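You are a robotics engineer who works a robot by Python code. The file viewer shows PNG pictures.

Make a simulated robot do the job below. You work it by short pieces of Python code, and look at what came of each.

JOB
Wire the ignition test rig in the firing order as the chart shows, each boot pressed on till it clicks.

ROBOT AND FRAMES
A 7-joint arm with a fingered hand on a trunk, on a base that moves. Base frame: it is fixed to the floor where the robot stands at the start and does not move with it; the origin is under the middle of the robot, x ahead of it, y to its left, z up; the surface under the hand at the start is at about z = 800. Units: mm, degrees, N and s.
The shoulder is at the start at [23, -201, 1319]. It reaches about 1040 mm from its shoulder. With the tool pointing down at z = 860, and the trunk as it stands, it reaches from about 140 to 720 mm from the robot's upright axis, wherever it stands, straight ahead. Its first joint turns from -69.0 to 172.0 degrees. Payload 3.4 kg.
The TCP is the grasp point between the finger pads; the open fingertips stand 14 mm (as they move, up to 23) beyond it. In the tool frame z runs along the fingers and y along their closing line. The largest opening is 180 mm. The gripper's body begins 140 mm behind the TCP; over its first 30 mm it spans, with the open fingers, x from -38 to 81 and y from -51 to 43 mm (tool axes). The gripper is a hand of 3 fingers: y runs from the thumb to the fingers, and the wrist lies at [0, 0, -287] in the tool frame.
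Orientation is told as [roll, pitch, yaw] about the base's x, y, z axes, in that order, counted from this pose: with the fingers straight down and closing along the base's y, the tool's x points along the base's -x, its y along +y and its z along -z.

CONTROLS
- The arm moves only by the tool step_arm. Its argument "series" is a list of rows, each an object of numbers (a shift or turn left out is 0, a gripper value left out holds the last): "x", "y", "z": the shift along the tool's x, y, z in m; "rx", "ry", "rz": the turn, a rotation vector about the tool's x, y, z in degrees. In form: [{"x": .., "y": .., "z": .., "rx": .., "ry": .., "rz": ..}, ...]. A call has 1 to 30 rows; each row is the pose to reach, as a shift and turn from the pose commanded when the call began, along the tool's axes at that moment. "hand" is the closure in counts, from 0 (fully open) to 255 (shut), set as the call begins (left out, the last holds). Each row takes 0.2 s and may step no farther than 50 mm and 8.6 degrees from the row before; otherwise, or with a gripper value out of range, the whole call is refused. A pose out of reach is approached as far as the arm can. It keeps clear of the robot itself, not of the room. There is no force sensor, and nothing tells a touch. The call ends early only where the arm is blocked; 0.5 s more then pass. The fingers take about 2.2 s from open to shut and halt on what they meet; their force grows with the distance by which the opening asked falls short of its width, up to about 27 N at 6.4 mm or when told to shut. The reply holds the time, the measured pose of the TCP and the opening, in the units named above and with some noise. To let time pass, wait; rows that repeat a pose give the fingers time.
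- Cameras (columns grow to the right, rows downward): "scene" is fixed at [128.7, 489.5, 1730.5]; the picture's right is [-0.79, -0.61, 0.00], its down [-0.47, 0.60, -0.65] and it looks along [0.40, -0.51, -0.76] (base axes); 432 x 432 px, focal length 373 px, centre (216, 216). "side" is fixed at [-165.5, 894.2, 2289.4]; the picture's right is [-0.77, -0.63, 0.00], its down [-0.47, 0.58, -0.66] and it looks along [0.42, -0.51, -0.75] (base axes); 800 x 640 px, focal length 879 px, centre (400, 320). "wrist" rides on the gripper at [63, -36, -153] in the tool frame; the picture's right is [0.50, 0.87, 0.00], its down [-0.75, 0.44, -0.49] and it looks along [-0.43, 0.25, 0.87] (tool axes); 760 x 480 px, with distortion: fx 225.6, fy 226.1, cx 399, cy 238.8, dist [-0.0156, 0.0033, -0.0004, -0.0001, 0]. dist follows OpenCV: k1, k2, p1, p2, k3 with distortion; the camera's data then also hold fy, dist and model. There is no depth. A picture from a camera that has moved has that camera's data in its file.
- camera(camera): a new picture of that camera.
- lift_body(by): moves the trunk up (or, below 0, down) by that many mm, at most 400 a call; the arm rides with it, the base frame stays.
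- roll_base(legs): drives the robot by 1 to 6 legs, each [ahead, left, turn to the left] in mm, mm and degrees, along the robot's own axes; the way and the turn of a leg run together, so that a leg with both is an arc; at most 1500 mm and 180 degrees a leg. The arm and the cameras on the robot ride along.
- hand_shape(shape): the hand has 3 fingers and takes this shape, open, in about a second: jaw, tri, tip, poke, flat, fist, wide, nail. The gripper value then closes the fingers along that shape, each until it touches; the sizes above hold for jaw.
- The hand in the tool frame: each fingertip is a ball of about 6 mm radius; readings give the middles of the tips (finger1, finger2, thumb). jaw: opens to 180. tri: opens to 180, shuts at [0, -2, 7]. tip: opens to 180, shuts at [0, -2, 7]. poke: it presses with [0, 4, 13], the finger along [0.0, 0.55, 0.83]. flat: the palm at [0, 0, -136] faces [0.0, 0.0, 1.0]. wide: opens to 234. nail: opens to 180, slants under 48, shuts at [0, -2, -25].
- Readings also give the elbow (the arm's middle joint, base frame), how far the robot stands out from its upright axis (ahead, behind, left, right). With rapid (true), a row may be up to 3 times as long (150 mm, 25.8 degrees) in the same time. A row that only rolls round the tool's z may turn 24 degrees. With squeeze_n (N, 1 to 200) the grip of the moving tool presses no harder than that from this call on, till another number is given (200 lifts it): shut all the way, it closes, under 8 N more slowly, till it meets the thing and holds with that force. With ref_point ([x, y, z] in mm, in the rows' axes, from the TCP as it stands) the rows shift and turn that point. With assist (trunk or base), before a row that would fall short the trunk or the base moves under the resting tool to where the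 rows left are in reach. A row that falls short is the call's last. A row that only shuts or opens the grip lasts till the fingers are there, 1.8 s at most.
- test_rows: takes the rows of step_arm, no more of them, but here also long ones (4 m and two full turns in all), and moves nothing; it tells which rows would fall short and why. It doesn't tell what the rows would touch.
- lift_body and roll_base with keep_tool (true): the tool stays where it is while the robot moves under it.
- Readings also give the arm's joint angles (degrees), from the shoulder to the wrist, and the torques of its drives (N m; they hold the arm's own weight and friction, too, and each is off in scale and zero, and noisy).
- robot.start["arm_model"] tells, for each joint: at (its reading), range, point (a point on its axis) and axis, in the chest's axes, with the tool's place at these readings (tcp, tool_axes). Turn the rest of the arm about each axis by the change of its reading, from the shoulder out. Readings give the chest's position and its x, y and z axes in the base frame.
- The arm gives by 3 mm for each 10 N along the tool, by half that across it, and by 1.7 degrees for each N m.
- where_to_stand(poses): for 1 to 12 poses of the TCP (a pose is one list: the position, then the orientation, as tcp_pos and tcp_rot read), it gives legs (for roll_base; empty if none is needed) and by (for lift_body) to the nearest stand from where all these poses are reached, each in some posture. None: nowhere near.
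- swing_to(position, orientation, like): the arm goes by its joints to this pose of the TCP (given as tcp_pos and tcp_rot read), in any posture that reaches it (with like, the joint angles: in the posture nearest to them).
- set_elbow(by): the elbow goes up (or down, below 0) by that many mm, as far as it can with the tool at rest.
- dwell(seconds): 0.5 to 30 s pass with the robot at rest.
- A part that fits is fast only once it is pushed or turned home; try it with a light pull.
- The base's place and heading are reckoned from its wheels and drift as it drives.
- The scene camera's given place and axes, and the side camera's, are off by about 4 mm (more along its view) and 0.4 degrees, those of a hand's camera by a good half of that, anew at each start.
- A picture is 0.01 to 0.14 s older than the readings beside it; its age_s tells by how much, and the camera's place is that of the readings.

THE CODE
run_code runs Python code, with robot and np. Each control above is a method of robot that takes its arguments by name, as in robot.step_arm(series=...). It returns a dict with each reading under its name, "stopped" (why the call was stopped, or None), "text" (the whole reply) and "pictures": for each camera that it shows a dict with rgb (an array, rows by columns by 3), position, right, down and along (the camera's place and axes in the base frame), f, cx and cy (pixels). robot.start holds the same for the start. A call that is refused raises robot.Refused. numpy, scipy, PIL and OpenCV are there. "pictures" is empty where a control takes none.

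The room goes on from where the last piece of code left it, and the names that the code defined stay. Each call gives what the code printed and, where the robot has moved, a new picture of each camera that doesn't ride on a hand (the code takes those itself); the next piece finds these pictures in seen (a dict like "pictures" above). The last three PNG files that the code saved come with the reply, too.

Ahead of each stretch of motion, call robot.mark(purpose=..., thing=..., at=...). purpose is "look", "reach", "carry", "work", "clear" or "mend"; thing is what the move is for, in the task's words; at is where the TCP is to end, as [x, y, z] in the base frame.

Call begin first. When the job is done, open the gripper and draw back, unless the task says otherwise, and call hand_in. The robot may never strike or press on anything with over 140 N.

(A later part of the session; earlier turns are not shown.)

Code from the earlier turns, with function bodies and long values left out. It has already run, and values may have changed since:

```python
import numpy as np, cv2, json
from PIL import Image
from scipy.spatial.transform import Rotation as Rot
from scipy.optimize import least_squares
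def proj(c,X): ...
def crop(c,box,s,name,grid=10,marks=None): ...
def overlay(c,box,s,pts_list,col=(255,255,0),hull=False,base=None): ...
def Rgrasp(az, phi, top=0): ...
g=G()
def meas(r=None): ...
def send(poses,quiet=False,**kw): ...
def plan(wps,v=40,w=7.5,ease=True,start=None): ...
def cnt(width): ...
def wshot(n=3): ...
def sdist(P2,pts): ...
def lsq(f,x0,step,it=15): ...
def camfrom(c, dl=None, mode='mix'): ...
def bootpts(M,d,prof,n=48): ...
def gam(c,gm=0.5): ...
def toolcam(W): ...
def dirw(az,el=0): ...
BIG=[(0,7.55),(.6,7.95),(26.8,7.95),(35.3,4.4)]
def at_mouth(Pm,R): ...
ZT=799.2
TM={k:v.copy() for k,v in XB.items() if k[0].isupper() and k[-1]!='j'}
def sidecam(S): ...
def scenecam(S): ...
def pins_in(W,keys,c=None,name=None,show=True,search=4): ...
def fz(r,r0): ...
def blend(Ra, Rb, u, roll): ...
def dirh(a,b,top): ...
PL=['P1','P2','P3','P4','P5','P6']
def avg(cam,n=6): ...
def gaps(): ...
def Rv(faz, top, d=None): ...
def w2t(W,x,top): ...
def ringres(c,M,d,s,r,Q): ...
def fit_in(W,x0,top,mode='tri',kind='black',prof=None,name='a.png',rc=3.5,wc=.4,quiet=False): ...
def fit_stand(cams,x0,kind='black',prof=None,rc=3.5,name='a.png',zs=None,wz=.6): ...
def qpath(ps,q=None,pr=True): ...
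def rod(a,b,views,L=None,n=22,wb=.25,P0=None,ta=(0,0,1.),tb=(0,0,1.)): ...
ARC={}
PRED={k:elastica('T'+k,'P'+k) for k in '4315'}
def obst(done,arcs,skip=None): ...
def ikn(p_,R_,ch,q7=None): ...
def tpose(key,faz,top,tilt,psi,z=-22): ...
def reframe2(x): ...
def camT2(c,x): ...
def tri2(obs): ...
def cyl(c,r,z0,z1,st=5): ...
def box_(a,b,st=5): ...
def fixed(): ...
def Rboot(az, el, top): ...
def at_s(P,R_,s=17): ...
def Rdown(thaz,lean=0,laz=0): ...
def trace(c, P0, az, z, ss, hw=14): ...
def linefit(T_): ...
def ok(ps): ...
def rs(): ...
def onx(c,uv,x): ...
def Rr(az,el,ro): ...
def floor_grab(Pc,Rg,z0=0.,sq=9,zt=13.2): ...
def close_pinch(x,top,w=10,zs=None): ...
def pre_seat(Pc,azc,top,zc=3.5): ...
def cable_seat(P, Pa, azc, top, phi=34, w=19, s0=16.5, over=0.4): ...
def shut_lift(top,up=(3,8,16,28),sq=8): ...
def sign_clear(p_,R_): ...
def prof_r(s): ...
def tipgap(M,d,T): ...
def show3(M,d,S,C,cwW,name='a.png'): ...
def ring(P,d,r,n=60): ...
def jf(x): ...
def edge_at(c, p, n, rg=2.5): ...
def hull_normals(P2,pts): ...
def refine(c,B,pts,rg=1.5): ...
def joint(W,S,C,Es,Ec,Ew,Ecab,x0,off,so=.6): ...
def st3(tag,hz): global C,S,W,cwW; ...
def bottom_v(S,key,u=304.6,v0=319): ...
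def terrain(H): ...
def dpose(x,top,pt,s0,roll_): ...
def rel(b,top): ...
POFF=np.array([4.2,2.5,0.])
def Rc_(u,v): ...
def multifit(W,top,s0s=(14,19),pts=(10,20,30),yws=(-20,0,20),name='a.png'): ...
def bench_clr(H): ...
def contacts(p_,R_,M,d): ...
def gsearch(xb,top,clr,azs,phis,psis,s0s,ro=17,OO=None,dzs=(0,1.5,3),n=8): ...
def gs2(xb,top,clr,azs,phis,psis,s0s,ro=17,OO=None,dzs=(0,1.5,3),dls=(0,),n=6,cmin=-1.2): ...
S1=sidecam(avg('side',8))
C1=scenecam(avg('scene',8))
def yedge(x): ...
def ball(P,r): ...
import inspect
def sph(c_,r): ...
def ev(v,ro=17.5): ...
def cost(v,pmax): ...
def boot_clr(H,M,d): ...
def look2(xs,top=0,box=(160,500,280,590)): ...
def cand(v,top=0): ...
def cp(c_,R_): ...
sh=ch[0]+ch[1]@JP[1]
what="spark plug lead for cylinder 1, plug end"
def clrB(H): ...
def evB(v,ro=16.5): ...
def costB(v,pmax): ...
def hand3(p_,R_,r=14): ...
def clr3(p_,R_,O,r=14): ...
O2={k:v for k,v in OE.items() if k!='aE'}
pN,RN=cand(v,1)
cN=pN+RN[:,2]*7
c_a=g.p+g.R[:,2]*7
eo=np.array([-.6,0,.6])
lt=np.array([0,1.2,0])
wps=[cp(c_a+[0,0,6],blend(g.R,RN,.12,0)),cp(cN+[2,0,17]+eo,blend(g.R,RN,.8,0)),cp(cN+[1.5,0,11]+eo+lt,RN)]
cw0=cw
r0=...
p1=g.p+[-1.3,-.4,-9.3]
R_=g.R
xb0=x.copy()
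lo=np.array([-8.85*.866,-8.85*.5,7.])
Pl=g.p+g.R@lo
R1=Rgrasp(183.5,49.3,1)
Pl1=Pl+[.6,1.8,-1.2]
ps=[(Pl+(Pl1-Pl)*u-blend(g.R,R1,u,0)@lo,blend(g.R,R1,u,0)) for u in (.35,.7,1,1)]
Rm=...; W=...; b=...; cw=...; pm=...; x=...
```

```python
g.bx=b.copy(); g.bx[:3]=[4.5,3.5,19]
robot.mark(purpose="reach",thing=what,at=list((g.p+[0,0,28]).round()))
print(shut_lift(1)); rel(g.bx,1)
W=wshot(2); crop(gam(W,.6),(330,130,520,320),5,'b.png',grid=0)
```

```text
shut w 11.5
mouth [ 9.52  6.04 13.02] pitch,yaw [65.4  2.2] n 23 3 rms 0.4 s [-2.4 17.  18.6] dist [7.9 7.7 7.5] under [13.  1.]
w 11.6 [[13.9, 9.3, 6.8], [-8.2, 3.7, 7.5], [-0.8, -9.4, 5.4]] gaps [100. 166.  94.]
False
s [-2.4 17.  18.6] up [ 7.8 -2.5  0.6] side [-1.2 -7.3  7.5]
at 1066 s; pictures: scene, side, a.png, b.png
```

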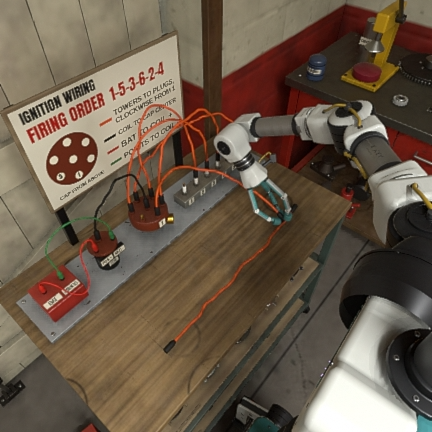

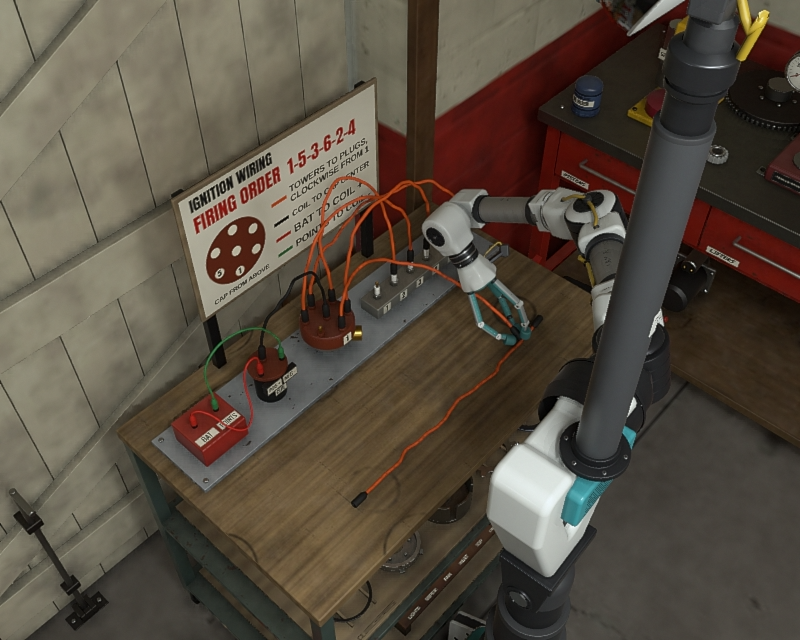

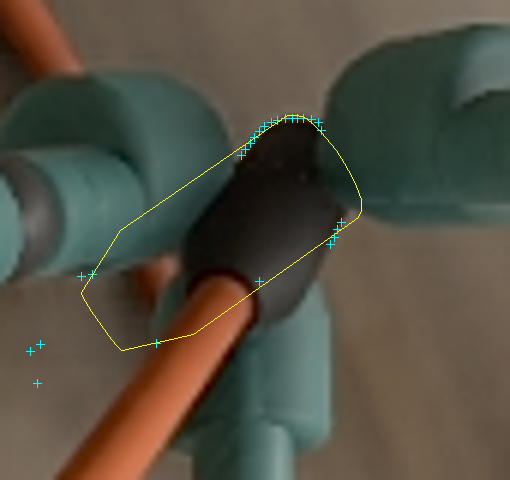

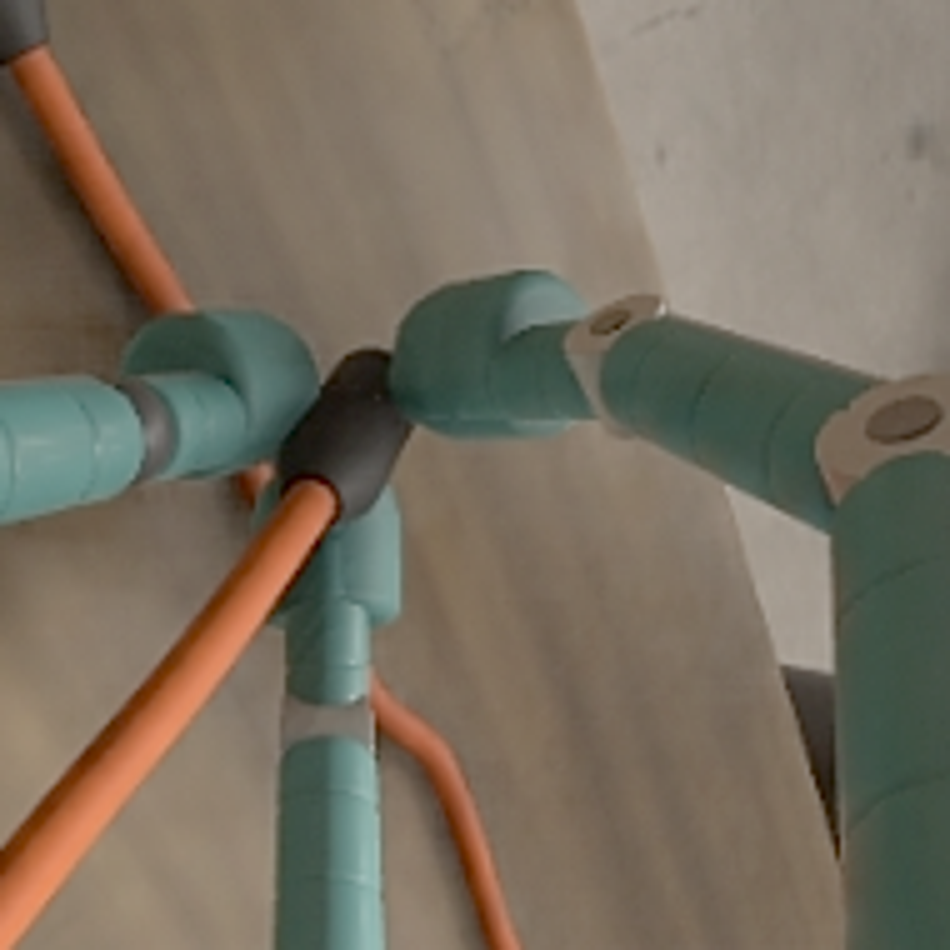

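```python
W=wshot(3); multifit(W,1,(11,15,19),(12,22),(-8,0,8)); print(gaps(),g.last['fingertips'],g.last['gripper_width'])
OP=obst(g.done,dict(ARC,D=PRED['4']),skip='P1'); OP['cap']=(np.array([[729.7,-27.6,z] for z in (850,865,875)]),62)
for faz in range(150,290,12):
    R_=Rv(faz,1); p_=TM['P1']-[0,0,11.3]-R_@g.M
    print(faz,clr3(p_,R_,OP,14)[:4],round(np.linalg.norm(p_-287*R_[:,2]-sh)))
```

```text
[(29, [5.8, 4.8, 17.0, 17.0, 4.5]), (29, [5.8, 4.8, 17.0, 17.0, 4.5]), (29, [5.8, 4.8, 17.0, 16.9, 4.5])]
mouth [ 5.73  4.84 17.22] pitch,yaw [16.6  4.7] n 39 6 rms 0.17 s [ 7.3 12.4 15.7] dist [11.9 11.7 11.8] under [38. 64.]
[141.  78. 140.] [[13.9, 9.3, 6.8], [-8.2, 3.7, 7.5], [-0.8, -9.4, 5.4]] 11.6
150 [(-18.3, 'aD', 'p', 1110), (7.3, 'aA', 't', 967), (8.4, 'P2', 't', 907), (27.7, 'aF', 'p', 1135)] 631
162 [(-9.9, 'aD', 'p', 1117), (3.8, 'aA', 't', 975), (10.6, 'P2', 't', 907), (33.6, 'aF', 'p', 1131)] 624
174 [(-2.9, 'aD', 'p', 1121), (6.6, 'aA', 't', 975), (14.9, 'P2', 't', 907), (35.3, 'aF', 'p', 1118)] 621
186 [(1.7, 'aD', 'p', 1127), (12.8, 'aA', 't', 983), (20.4, 'P2', 't', 907), (33.4, 'aF', 'p', 1112)] 622
198 [(3.7, 'aD', 'p', 1131), (17.2, 'aA', 't', 998), (26.3, 'P2', 't', 907), (29.4, 'aF', 'p', 1105)] 627
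210 [(2.7, 'aD', 'p', 1133), (19.8, 'aA', 't', 1010), (19.9, 'aF', 'p', 1037), (27.6, 'P2', '1', 895)] 635
222 [(-1.7, 'aD', 'p', 1134), (1.0, 'aF', 'p', 1037), (15.4, 'aA', 'p', 1033), (21.3, 'P2', '1', 895)] 647
234 [(-13.7, 'aF', 'p', 1037), (-8.6, 'aD', 'p', 1133), (7.0, 'aA', 'p', 1037), (14.2, 'P2', '1', 901)] 661
246 [(-18.0, 'aD', 'p', 1130), (-7.9, 'aF', 'p', 1052), (-0.1, 'aA', 'p', 1030), (4.6, 'P2', '1', 907)] 677
258 [(-28.0, 'aD', 'p', 1129), (-13.2, 'aF', 'p', 1083), (-10.9, 'aA', 'p', 1033), (-4.3, 'P2', '1', 907)] 694
270 [(-34.5, 'aD', 'p', 1127), (-24.4, 'aF', 'p', 1083), (-19.3, 'aA', 'p', 1057), (-7.0, 'P2', '1', 907)] 711
282 [(-35.7, 'aF', 'p', 1083), (-29.6, 'aD', 'p', 1125), (-29.3, 'aA', 'p', 1060), (0.5, 'P2', '1', 907)] 727
at 1066 s; pictures: a.png
```

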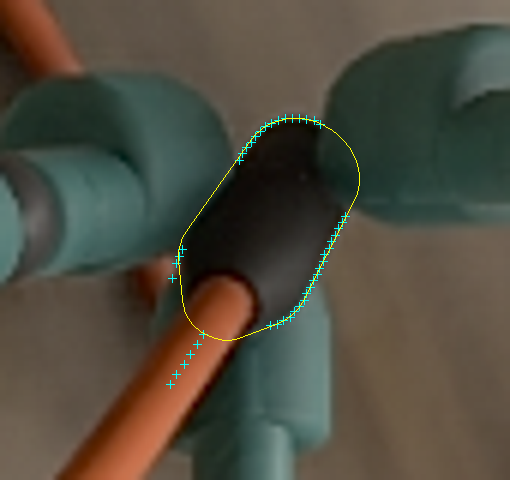

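```python
print(type(S1),type(C1))
c1=sidecam(S1); c2=scenecam(C1); PD=PRED['4']-[2,1,0]
a=crop(gam(c1,.8),(320,160,470,320),7,None,grid=20,marks=proj(c1,PD)); b_=crop(gam(c2,.8),(135,90,245,207),9,None,grid=20,marks=proj(c2,PD))
Image.fromarray(a).save('a.png'); Image.fromarray(b_).save('b.png'); print(PRED['4'].round()[::3])
```

```text
<class 'dict'> <class 'dict'>
[[ 703.  -64.  943.]
 [ 702.  -74. 1019.]
 [ 701. -108. 1087.]
 [ 699. -170. 1130.]
 [ 696. -245. 1128.]
 [ 694. -306. 1083.]
 [ 693. -339. 1014.]
 [ 693. -348.  938.]]
at 1066 s; pictures: a.png, b.png
```

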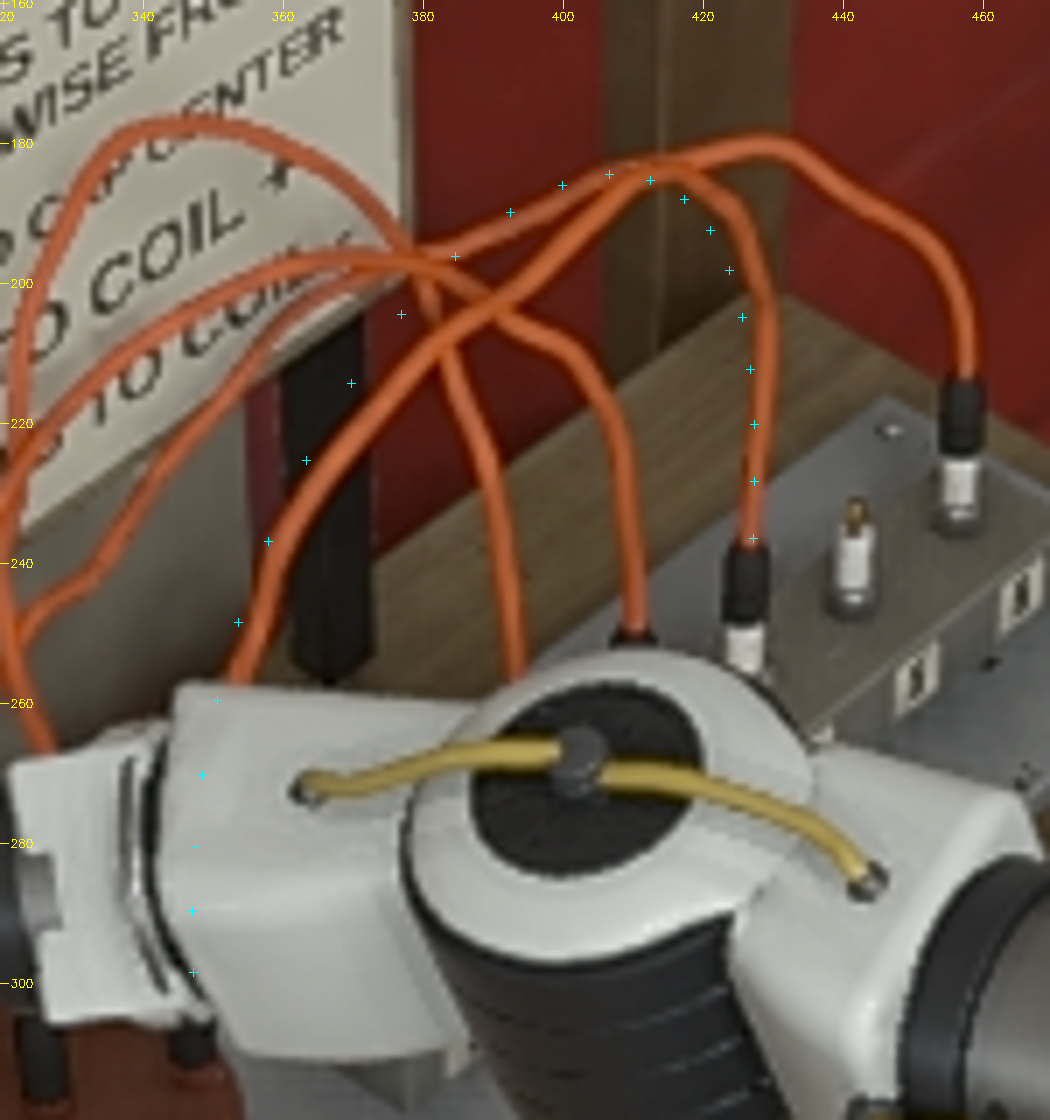

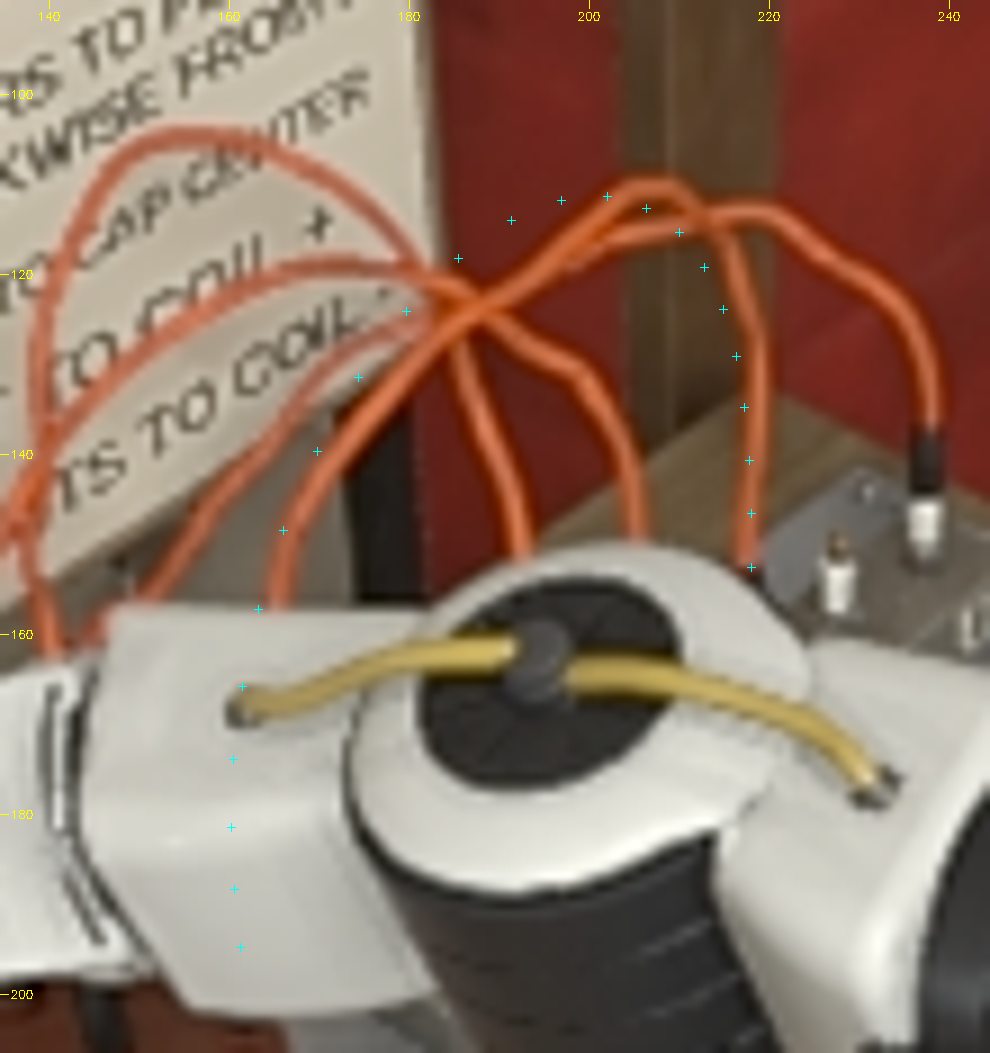

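```python
u1=[(347.5,298),(349.5,275),(353,257),(357.5,242),(360.5,233),(366,224),(375,215),(383,207),(391,202),(400,193),(407,186),(413,183),(419,184),(424.5,189),(428.5,201),(429,213),(427,230),(426.5,237)]
u2=[(161.5,194),(163,172),(165,157),(167,148),(171,141.5),(177,134),(183,127),(189,123),(196,117),(202,112),(206,110),(210,110.5),(214.5,115),(218.5,126),(219,135),(218,147),(217.7,153)]
aD=TM['T4']+[0,0,24]; bD=TM['P4']-POFF+[0,0,24]
PD=rod(aD,bD,[(c1,u1,.5),(c2,u2,.6)],L=550,P0=PRED['4']); print(PD.round()[::2]); ARC['D']=PD+[2,1,0]
OP=obst(g.done,ARC,skip='P1'); OP['cap']=(np.array([[729.7,-27.6,z] for z in (850,865,875)]),62)
for faz in range(162,235,12):
    R_=Rv(faz,1); p_=TM['P1']-[0,0,11.3]-R_@g.M
    print(faz,clr3(p_,R_,OP,14)[:3],clr3(p_+[0,0,30],R_,OP,14)[:2])
```

```text
len 554.0 cost 22.8
[[ 702.  -64.  943.]
 [ 702.  -76.  992.]
 [ 703.  -95. 1038.]
 [ 705. -121. 1081.]
 [ 695. -160. 1110.]
 [ 683. -207. 1124.]
 [ 683. -257. 1127.]
 [ 683. -301. 1103.]
 [ 682. -328. 1061.]
 [ 684. -342. 1013.]
 [ 688. -348.  963.]
 [ 693. -348.  912.]]
162 [(-12.4, 'aD', 'p', 1101), (3.8, 'aA', 't', 975), (10.6, 'P2', 't', 907)] [(-20.5, 'aD', 'p', 1103), (4.4, 'aA', 't', 1002)]
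174 [(-7.0, 'aD', 'p', 1107), (6.6, 'aA', 't', 975), (14.9, 'P2', 't', 907)] [(-15.8, 'aD', 'p', 1109), (4.7, 'aA', 't', 1006)]
186 [(-4.7, 'aD', 'p', 1116), (12.8, 'aA', 't', 983), (20.4, 'P2', 't', 907)] [(-13.5, 'aD', 'p', 1116), (10.2, 'aA', 't', 1010)]
198 [(-6.5, 'aD', 'p', 1120), (17.2, 'aA', 't', 998), (26.3, 'P2', 't', 907)] [(-15.2, 'aD', 'p', 1120), (14.3, 'aA', 't', 1026)]
210 [(-11.0, 'aD', 'p', 1122), (19.8, 'aA', 't', 1010), (19.9, 'aF', 'p', 1037)] [(-19.0, 'aD', 'p', 1121), (16.6, 'aF', 'p', 1105)]
222 [(-17.1, 'aD', 'p', 1123), (1.0, 'aF', 'p', 1037), (15.4, 'aA', 'p', 1033)] [(-24.8, 'aD', 'p', 1123), (10.3, 'aF', 'p', 1100)]
234 [(-23.6, 'aD', 'p', 1125), (-13.7, 'aF', 'p', 1037), (7.0, 'aA', 'p', 1037)] [(-30.6, 'aD', 'p', 1124), (2.7, 'aF', 'p', 1095)]
at 1066 s; pictures: none, as the robot has not moved
```

```python
def leanR(R_,az,deg): return Rot.from_rotvec(dirw(az+90)*np.radians(deg)).as_matrix()@R_
RP=leanR(Rv(222,1),175,4); T=TM['P1']
print((RP[:,2]).round(2),clr3(at_mouth(T+[0,0,18],RP)[0],RP,OP,14)[:3],clr3(at_mouth(T-[0,0,11],RP)[0],RP,OP,14)[:3])
mo=g.p+g.R@g.M
wps=[at_mouth(mo+[12,4,35],blend(g.R,RP,.22,0)),at_mouth([470,-240,905],blend(g.R,RP,.62,0)),at_mouth([565,-215,915],blend(g.R,RP,.92,0))]
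ps=plan(wps,22,6); q=qpath(ps,pr=True); print([clr3(p1,R_,OP,14)[0][:2] for p1,R_ in ps[::3]])
if ok(ps):
    robot.mark(purpose="carry",thing=what,at=list(at_mouth(T+[0,0,18],RP)[0].round()))
    send(ps,quiet=True); W=wshot(3); multifit(W,1,(11,15),(12,22),(-6,6)); print(gaps(),g.last['gripper_width'])
    S=avg('side',5); crop(gam(S,.8),(290,140,560,360),5,'b.png',grid=20); Image.fromarray(gam(W,.8)['rgb'].astype(np.uint8)).resize((1520,960)).save('c.png')
```

```text
[ 0.33  0.12 -0.94] [(-9.6, 'aD', 'p', 1123), (19.9, 'aA', 't', 1037), (22.2, 'aF', 'p', 1049)] [(-0.1, 'aD', 'p', 1123), (11.9, 'aF', 'p', 1034), (21.8, 'aA', 't', 1014)]
[[  76   59 -104   60  -87  101   52    0]
 [  79   67 -101   71  -88   97   49    0]
 [  81   73  -99   79  -88   92   45    0]
 [  82   77  -96   84  -88   85   41    0]
 [  82   79  -95   87  -87   77   36    0]
 [  82   79  -94   89  -87   70   31    0]
 [  81   79  -93   89  -87   63   27    0]] [ 81  78 -93  88 -87  62  26   0]
[(46.6, 'aD'), (87.4, 'aD'), (128.1, 'aD'), (139.8, 'aF'), (103.2, 'aA')]
[(15, [5.0, 5.2, 16.1, 8.3, 11.2]), (14, [4.9, 5.3, 16.3, 8.3, 11.3]), (13, [5.0, 5.4, 16.6, 8.7, 11.1])]
mouth [ 4.99  5.23 16.22] pitch,yaw [ 8.4 11.1] n 23 6 rms 0.21 s [ 7.4  9.4 14.2] dist [12.3 12.5 12.8] under [ 7. 72.]
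[150.  64. 146.] 10.8
at 1073 s; pictures: scene, side, a.png, b.png, c.png
```

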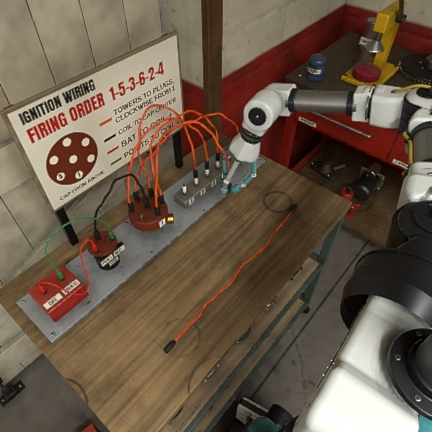

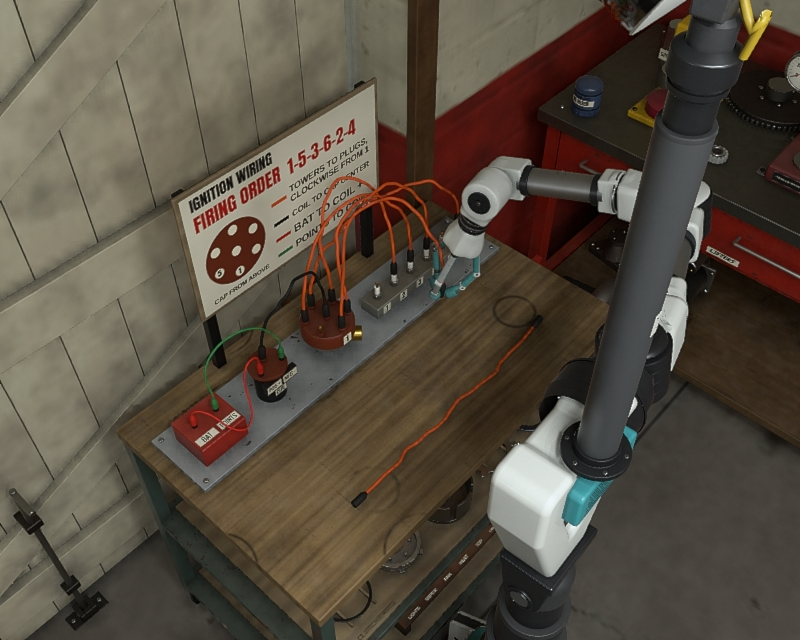

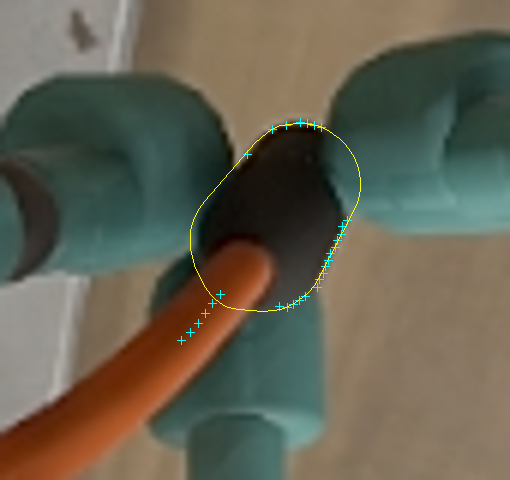

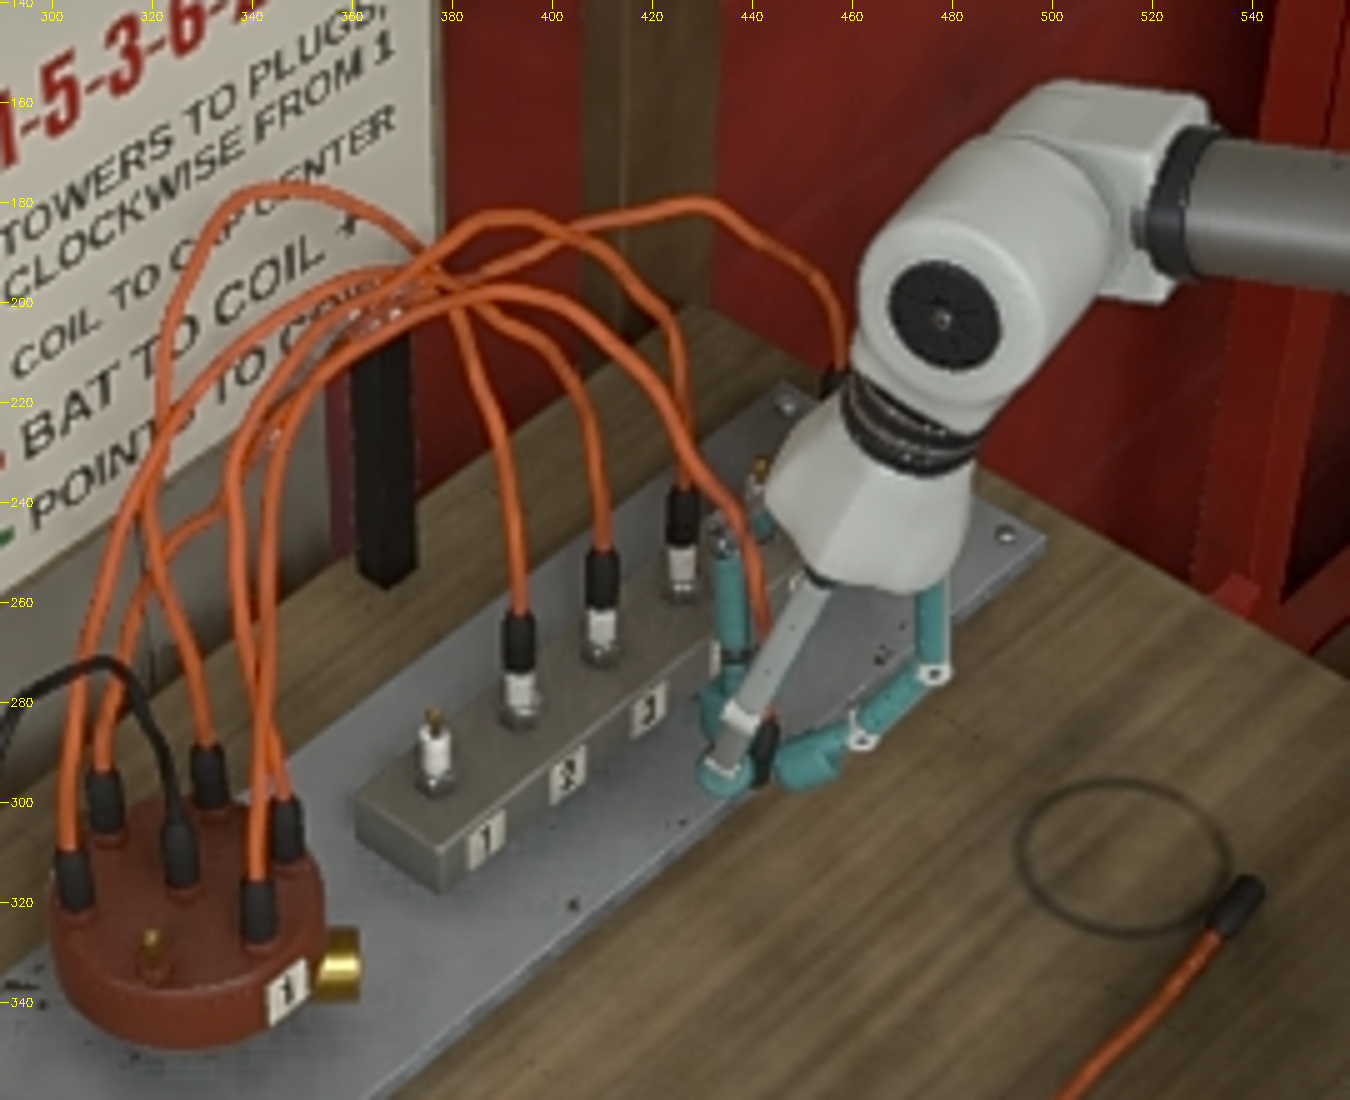

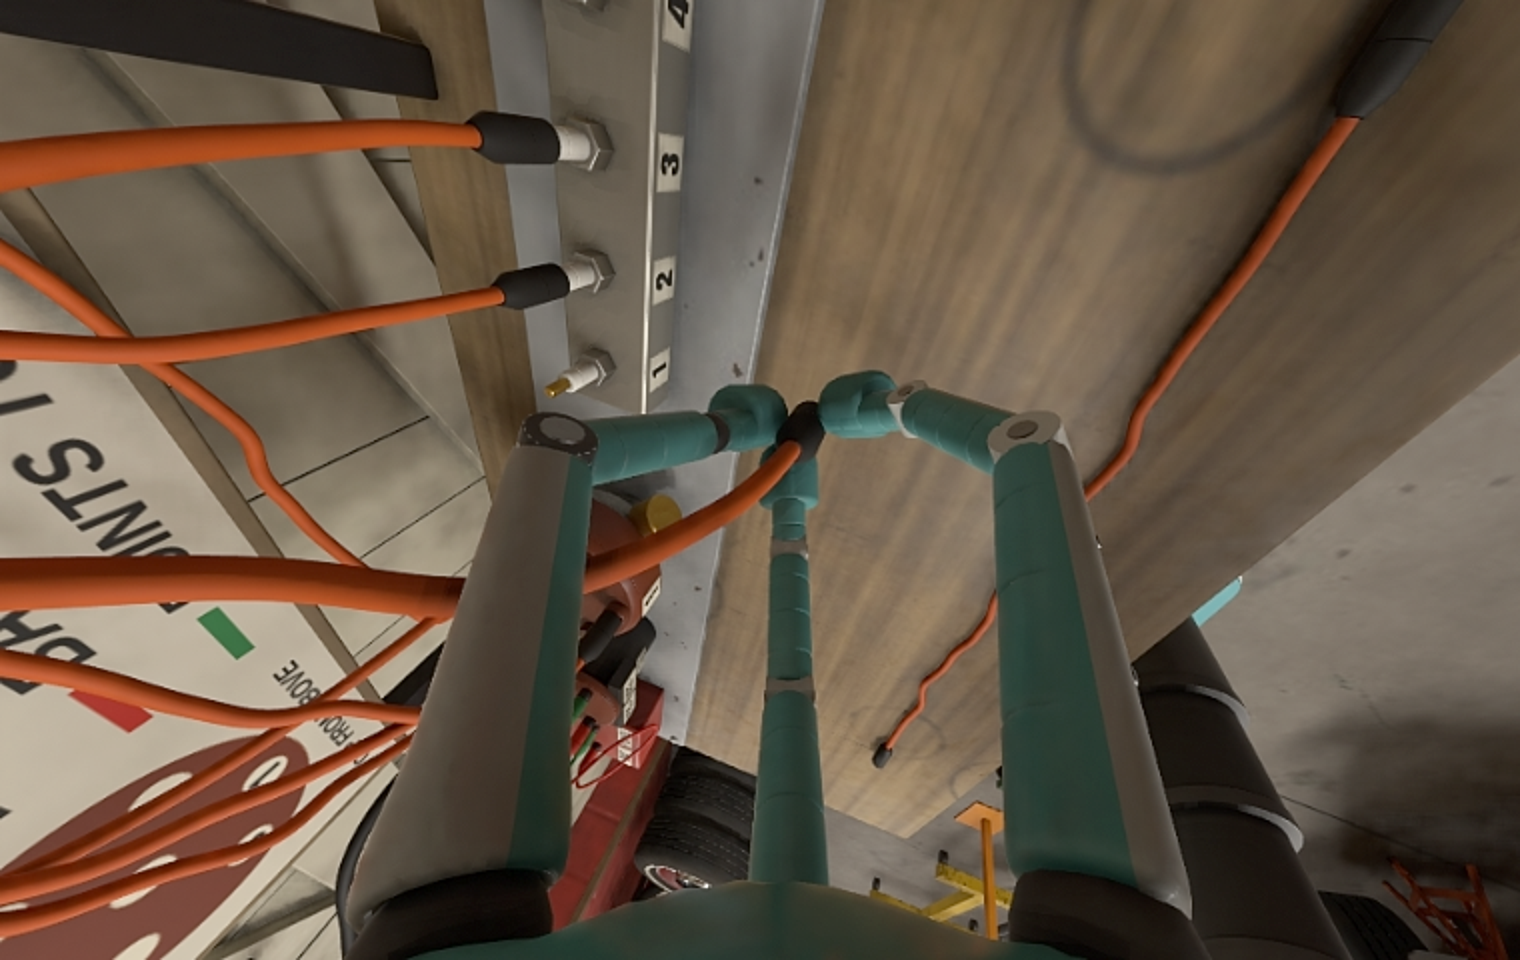

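```python
W=wshot(6); g.Wq=W; multifit(W,1,(9,12,15),(-4,4,12),(-6,2,10)); print(gaps(),g.last['fingertips'],g.last['gripper_width'],(W['tR']@g.d).round(2))
crop(gam(W,.5),(375,190,425,240),20,'b.png',grid=5)
S=avg('side',8); cs=sidecam(S); pm,Rm=meas(); box=(425,275,465,305); tp=pm+np.array(g.last['fingertips'])@Rm.T
Image.fromarray(overlay(cs,box,24,[bootpts(pm+Rm@g.M-POFF,Rm@g.d,BIG)]+[sph(t-POFF,6) for t in tp],hull=True,base=crop(gam(cs,.6),box,24,None,grid=0))).save('c.png')
```

```text
[(12, [4.6, 6.1, 18.5, 7.8, 12.2]), (11, [4.6, 6.1, 18.5, 7.8, 12.3]), (11, [4.6, 6.2, 18.8, 8.0, 12.1])]
mouth [ 4.54  6.1  18.59] pitch,yaw [ 7.6 12.1] n 25 5 rms 0.27 s [10.1 11.6 16.6] dist [12.5 12.3 12.9] under [ 3. 68.]
[153.  64. 143.] [[15.4, 9.5, 7.2], [-7.8, 2.9, 7.5], [-0.8, -9.4, 5.4]] 10.8 [ 0.02  0.2  -0.98]
at 1082 s; pictures: a.png, b.png, c.png
```

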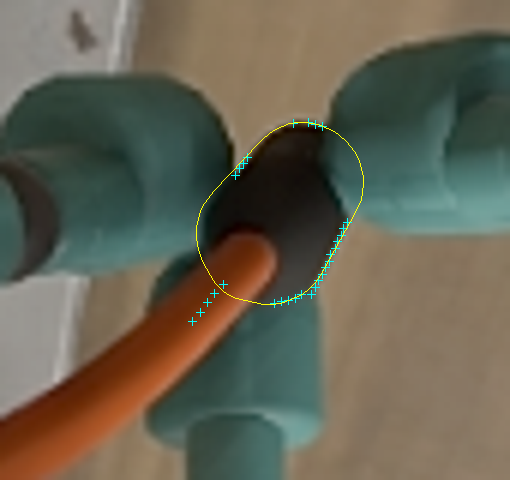

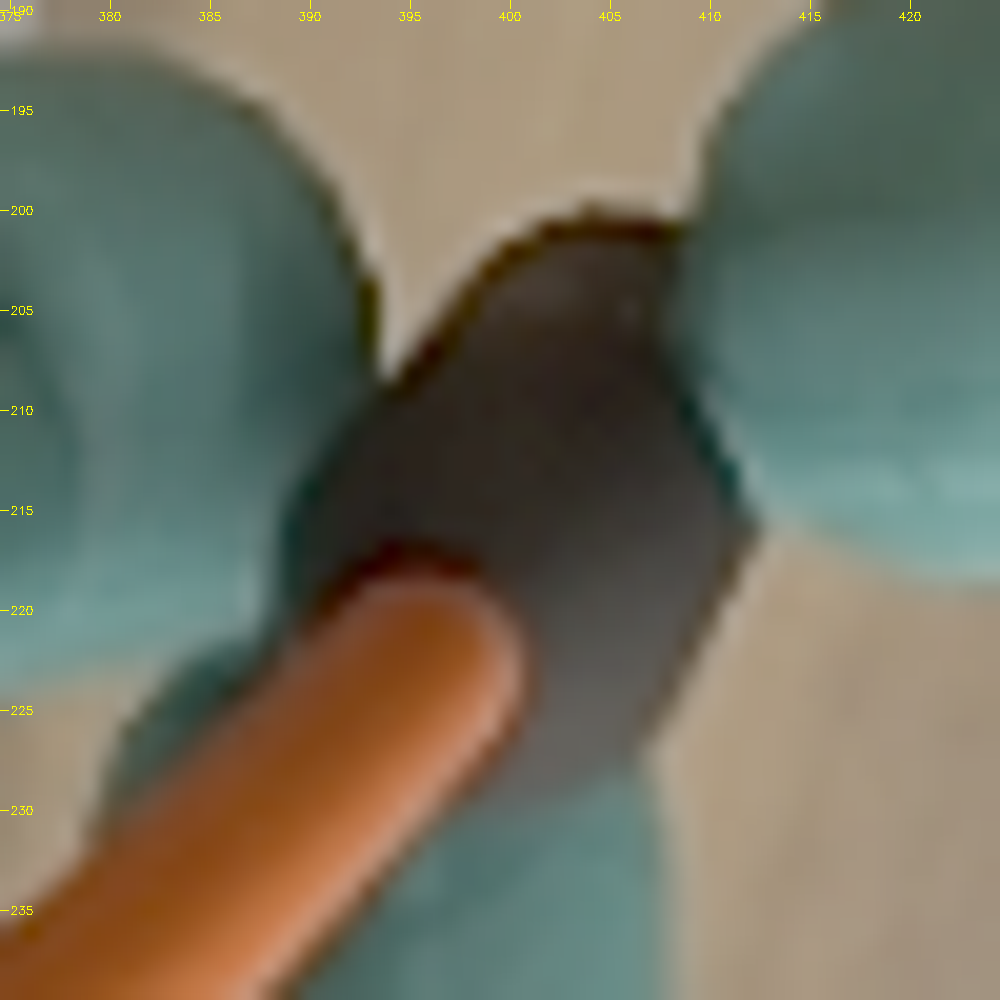

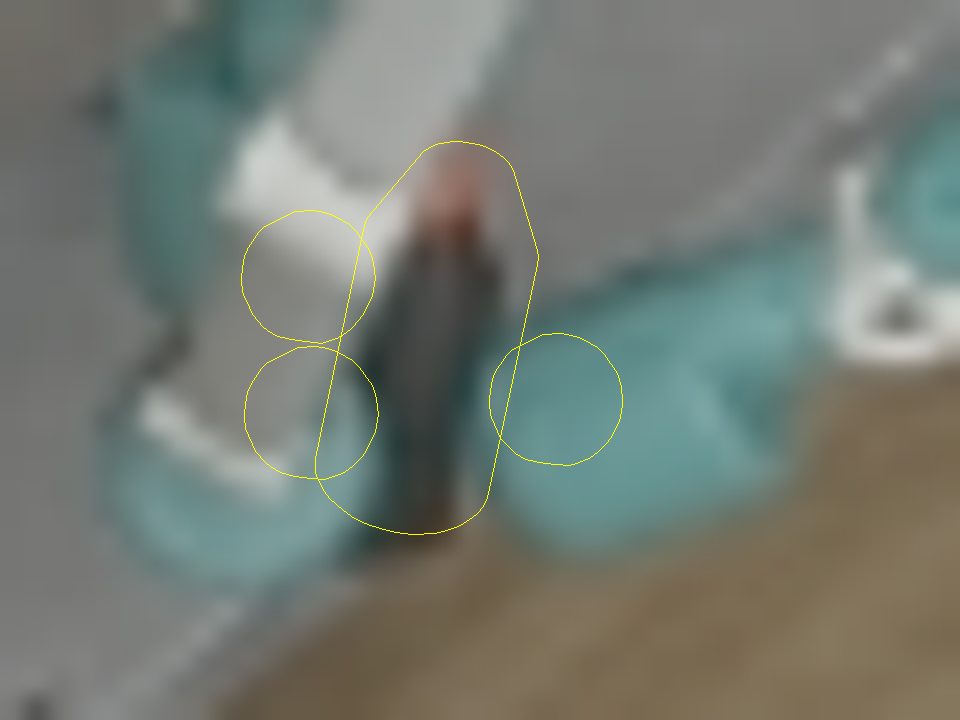

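```python
ct=toolcam(W); tp=np.array(g.last['fingertips'])
Ee=np.array([(394.5,208),(396.5,205),(399,202.25),(401.5,200.75),(404.5,200.15),(408.5,200.5),(412.25,216),(410,221),(407.5,226),(405.5,228.25),(401.5,229.5),(391,211.5),(389,215),(388.5,218.5)])
Jn=np.array([(391,220),(393,218.5),(396,218.25),(399,219.25),(400.5,222)])
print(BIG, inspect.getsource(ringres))
def fman(x,Ee=Ee,Jn=Jn,top=1):
    M,d=x[:3],dirh(x[3],x[4],top); ds=np.linalg.norm(np.cross(tp-M,d),axis=1)
    return np.r_[sdist(proj(ct,bootpts(M,d,BIG)),Ee),ringres(ct,M,d,BIG[-1][0],3.5,Jn),(ds-ds.mean())*.5]
for x0 in ([5,5,17,8,5],[4,4,20,3,2]):
    s_=least_squares(fman,x0,x_scale=[1,1,1,3,3],diff_step=None); print(s_.x.round(2),np.sqrt(np.mean(s_.fun**2)).round(2))
xm=s_.x; M_,d_=xm[:3],dirh(xm[3],xm[4],1); print(np.linalg.norm(np.cross(tp-M_,d_),axis=1).round(1),(-(tp-M_)@d_).round(1),(W['tR']@d_).round(2))
box=(375,190,425,240); Image.fromarray(overlay(ct,box,14,[bootpts(M_,d_,BIG)],hull=True,base=crop(gam(ct,.5),box,14,None,marks=np.vstack([Ee,Jn]),grid=0))).save('a.png')
g.bx=xm.copy(); g.M,g.d=M_,d_; print(gaps())
```

```text
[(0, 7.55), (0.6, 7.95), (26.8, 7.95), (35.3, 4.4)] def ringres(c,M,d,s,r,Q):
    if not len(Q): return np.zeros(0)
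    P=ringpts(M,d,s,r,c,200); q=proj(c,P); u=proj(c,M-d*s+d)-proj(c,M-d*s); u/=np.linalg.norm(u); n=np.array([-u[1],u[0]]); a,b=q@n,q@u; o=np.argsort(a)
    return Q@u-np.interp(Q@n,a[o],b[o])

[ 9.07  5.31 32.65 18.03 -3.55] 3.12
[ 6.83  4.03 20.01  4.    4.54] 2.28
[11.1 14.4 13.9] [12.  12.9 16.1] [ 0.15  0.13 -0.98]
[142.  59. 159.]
at 1082 s; pictures: a.png
```

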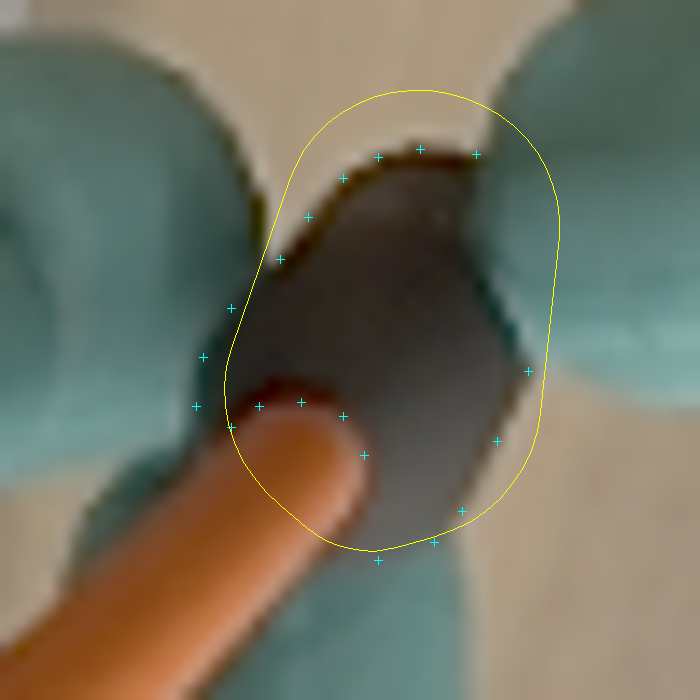

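```python
def circ(M,d,s,r,n=120):
    a=np.cross(d,[1,0,0.]); a/=np.linalg.norm(a); b=np.cross(d,a); t=np.linspace(0,2*np.pi,n); return M-d*s+r*(np.outer(np.cos(t),a)+np.outer(np.sin(t),b))
def fman(x,Ee=Ee,Jn=Jn,top=1):
    M,d=x[:3],dirh(x[3],x[4],top); ds=np.linalg.norm(np.cross(tp-M,d),axis=1)
    return np.r_[sdist(proj(ct,bootpts(M,d,BIG)),Ee),sdist(proj(ct,circ(M,d,35.3,3.5)),Jn),(ds-ds.mean())*.5]
for x0 in ([4.5,6,18.5,8,12],[5,5,17,8,5],[4,4,20,3,2]):
    xm,r_=lsq(fman,np.array(x0,float),np.array([.1,.1,.1,.3,.3]),25); print(xm.round(2),np.sqrt(np.mean(r_**2)).round(2))
print(r_.round(1))
M_,d_=xm[:3],dirh(xm[3],xm[4],1); print(np.linalg.norm(np.cross(tp-M_,d_),axis=1).round(1),(-(tp-M_)@d_).round(1),(W['tR']@d_).round(2))
Image.fromarray(overlay(ct,box,14,[bootpts(M_,d_,BIG),circ(M_,d_,35.3,3.5)],hull=True,base=crop(gam(ct,.5),box,14,None,marks=np.vstack([Ee,Jn]),grid=0))).save('a.png')
g.bx=xm.copy(); g.M,g.d=M_,d_; print(gaps())
```

```text
[ 3.75  7.06 21.9   7.96 11.99] 0.36
[ 3.75  7.04 21.85  7.93 12.  ] 0.36
[ 3.75  7.05 21.9   7.96 11.98] 0.36
[ 0.5 -0.1 -0.1  0.   0.2  0.1  0.8  0.3 -0.  -0.3 -0.   0.3  0.5  0.5 -0.7 -0.3  0.2 -0.1  0.3  0.4 -0.5  0.1]
[13.3 11.4 12.6] [13.5 15.1 20.1] [ 0.02  0.19 -0.98]
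[155.  68. 137.]
at 1082 s; pictures: a.png
```

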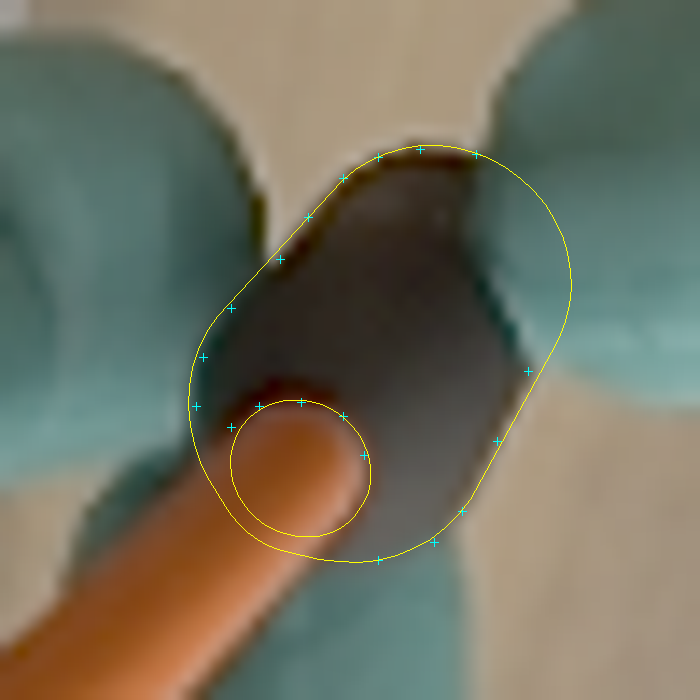

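```python
g.bx=np.array([4.1,6.6,20.6,8,12.]); g.M,g.d=g.bx[:3].copy(),dirh(8,12,1)
for faz in (210,222,234,246):
    R_=leanR(Rv(faz,1),175,3); print(faz,R_[:,2].round(2),clr3(at_mouth(T+[0,0,18],R_)[0],R_,OP,17)[:3],clr3(at_mouth(T-[0,0,11],R_)[0],R_,OP,17)[:3])
RP=leanR(Rv(224,1),175,3)
wps=[at_mouth([650,-188,914],blend(g.R,RP,.7,0)),at_mouth(T+[-16,0,21],RP),at_mouth(T+[1,1,18],RP)]
ps=plan(wps,20,6); q=qpath(ps,pr=False); print([clr3(p1,R_,OP,17)[0][:2] for p1,R_ in ps])
if ok(ps):
    robot.mark(purpose="carry",thing=what,at=list(ps[-1][0].round()))
    send(ps,quiet=True); W=wshot(4); g.Wq=W; fit_in(W,g.bx,1,'tri',name='a.png',wc=.05); print(gaps(),g.last['gripper_width'],g.last['fingertips'],(W['tR']@g.d).round(3))
    c=camfrom(W); obs,ims=pins_in(W,['P1','P5','T5'],c,search=8)
    S=avg('side',5); crop(gam(S,.8),(290,140,560,360),5,'c.png',grid=20); crop(gam(W,.8),(260,60,540,340),4,'b.png',grid=0,marks=proj(c,[TM[k] for k in PL]))
```

```text
210 [ 0.27 -0.12 -0.96] [(-17.1, 'aD', 'p', 1107), (26.8, 'aF', 'p', 1120), (32.9, 'P2', '1', 907)] [(-8.7, 'aD', 'p', 1105), (28.2, 'aF', 'p', 1064), (29.4, 'P2', '1', 898)]
222 [ 0.29 -0.07 -0.95] [(-13.6, 'aD', 'p', 1111), (17.7, 'aF', 'p', 1080), (28.7, 'P2', '1', 907)] [(-4.8, 'aD', 'p', 1111), (14.8, 'aF', 'p', 1061), (22.2, 'aA', 'p', 1049)]
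234 [ 0.3  -0.02 -0.95] [(-11.7, 'aD', 'p', 1113), (6.1, 'aF', 'p', 1080), (17.8, 'aA', 'p', 1080)] [(-2.7, 'aD', 'p', 1113), (1.4, 'aF', 'p', 1064), (10.3, 'aA', 'p', 1053)]
246 [ 0.3   0.03 -0.95] [(-13.5, 'aD', 'p', 1120), (-4.2, 'aF', 'p', 1083), (6.0, 'aA', 'p', 1084)] [(-10.9, 'aF', 'p', 1064), (-5.2, 'aD', 'p', 1120), (-1.7, 'aA', 'p', 1057)]
[(86.9, 'aA'), (70.8, 'aA'), (56.0, 'aA'), (43.6, 'aA'), (35.4, 'aA'), (28.5, 'aD'), (13.6, 'aD'), (-1.8, 'aD'), (-10.4, 'aD'), (-14.0, 'aD')]
mouth [ 3.38  6.97 23.92] pitch,yaw [ 7.  12.3] n 28 6 rms 0.19 s [16.9 18.8 21.9] dist [11.2 11.4 12.1] under [ 5. 69.]
[150.  63. 146.] 10.3 [[12.5, 9.2, 6.0], [-7.9, 1.2, 6.0], [-0.8, -9.4, 5.4]] [ 0.06   0.007 -0.998]
at 1088 s; pictures: scene, side, a.png, c.png, b.png
```

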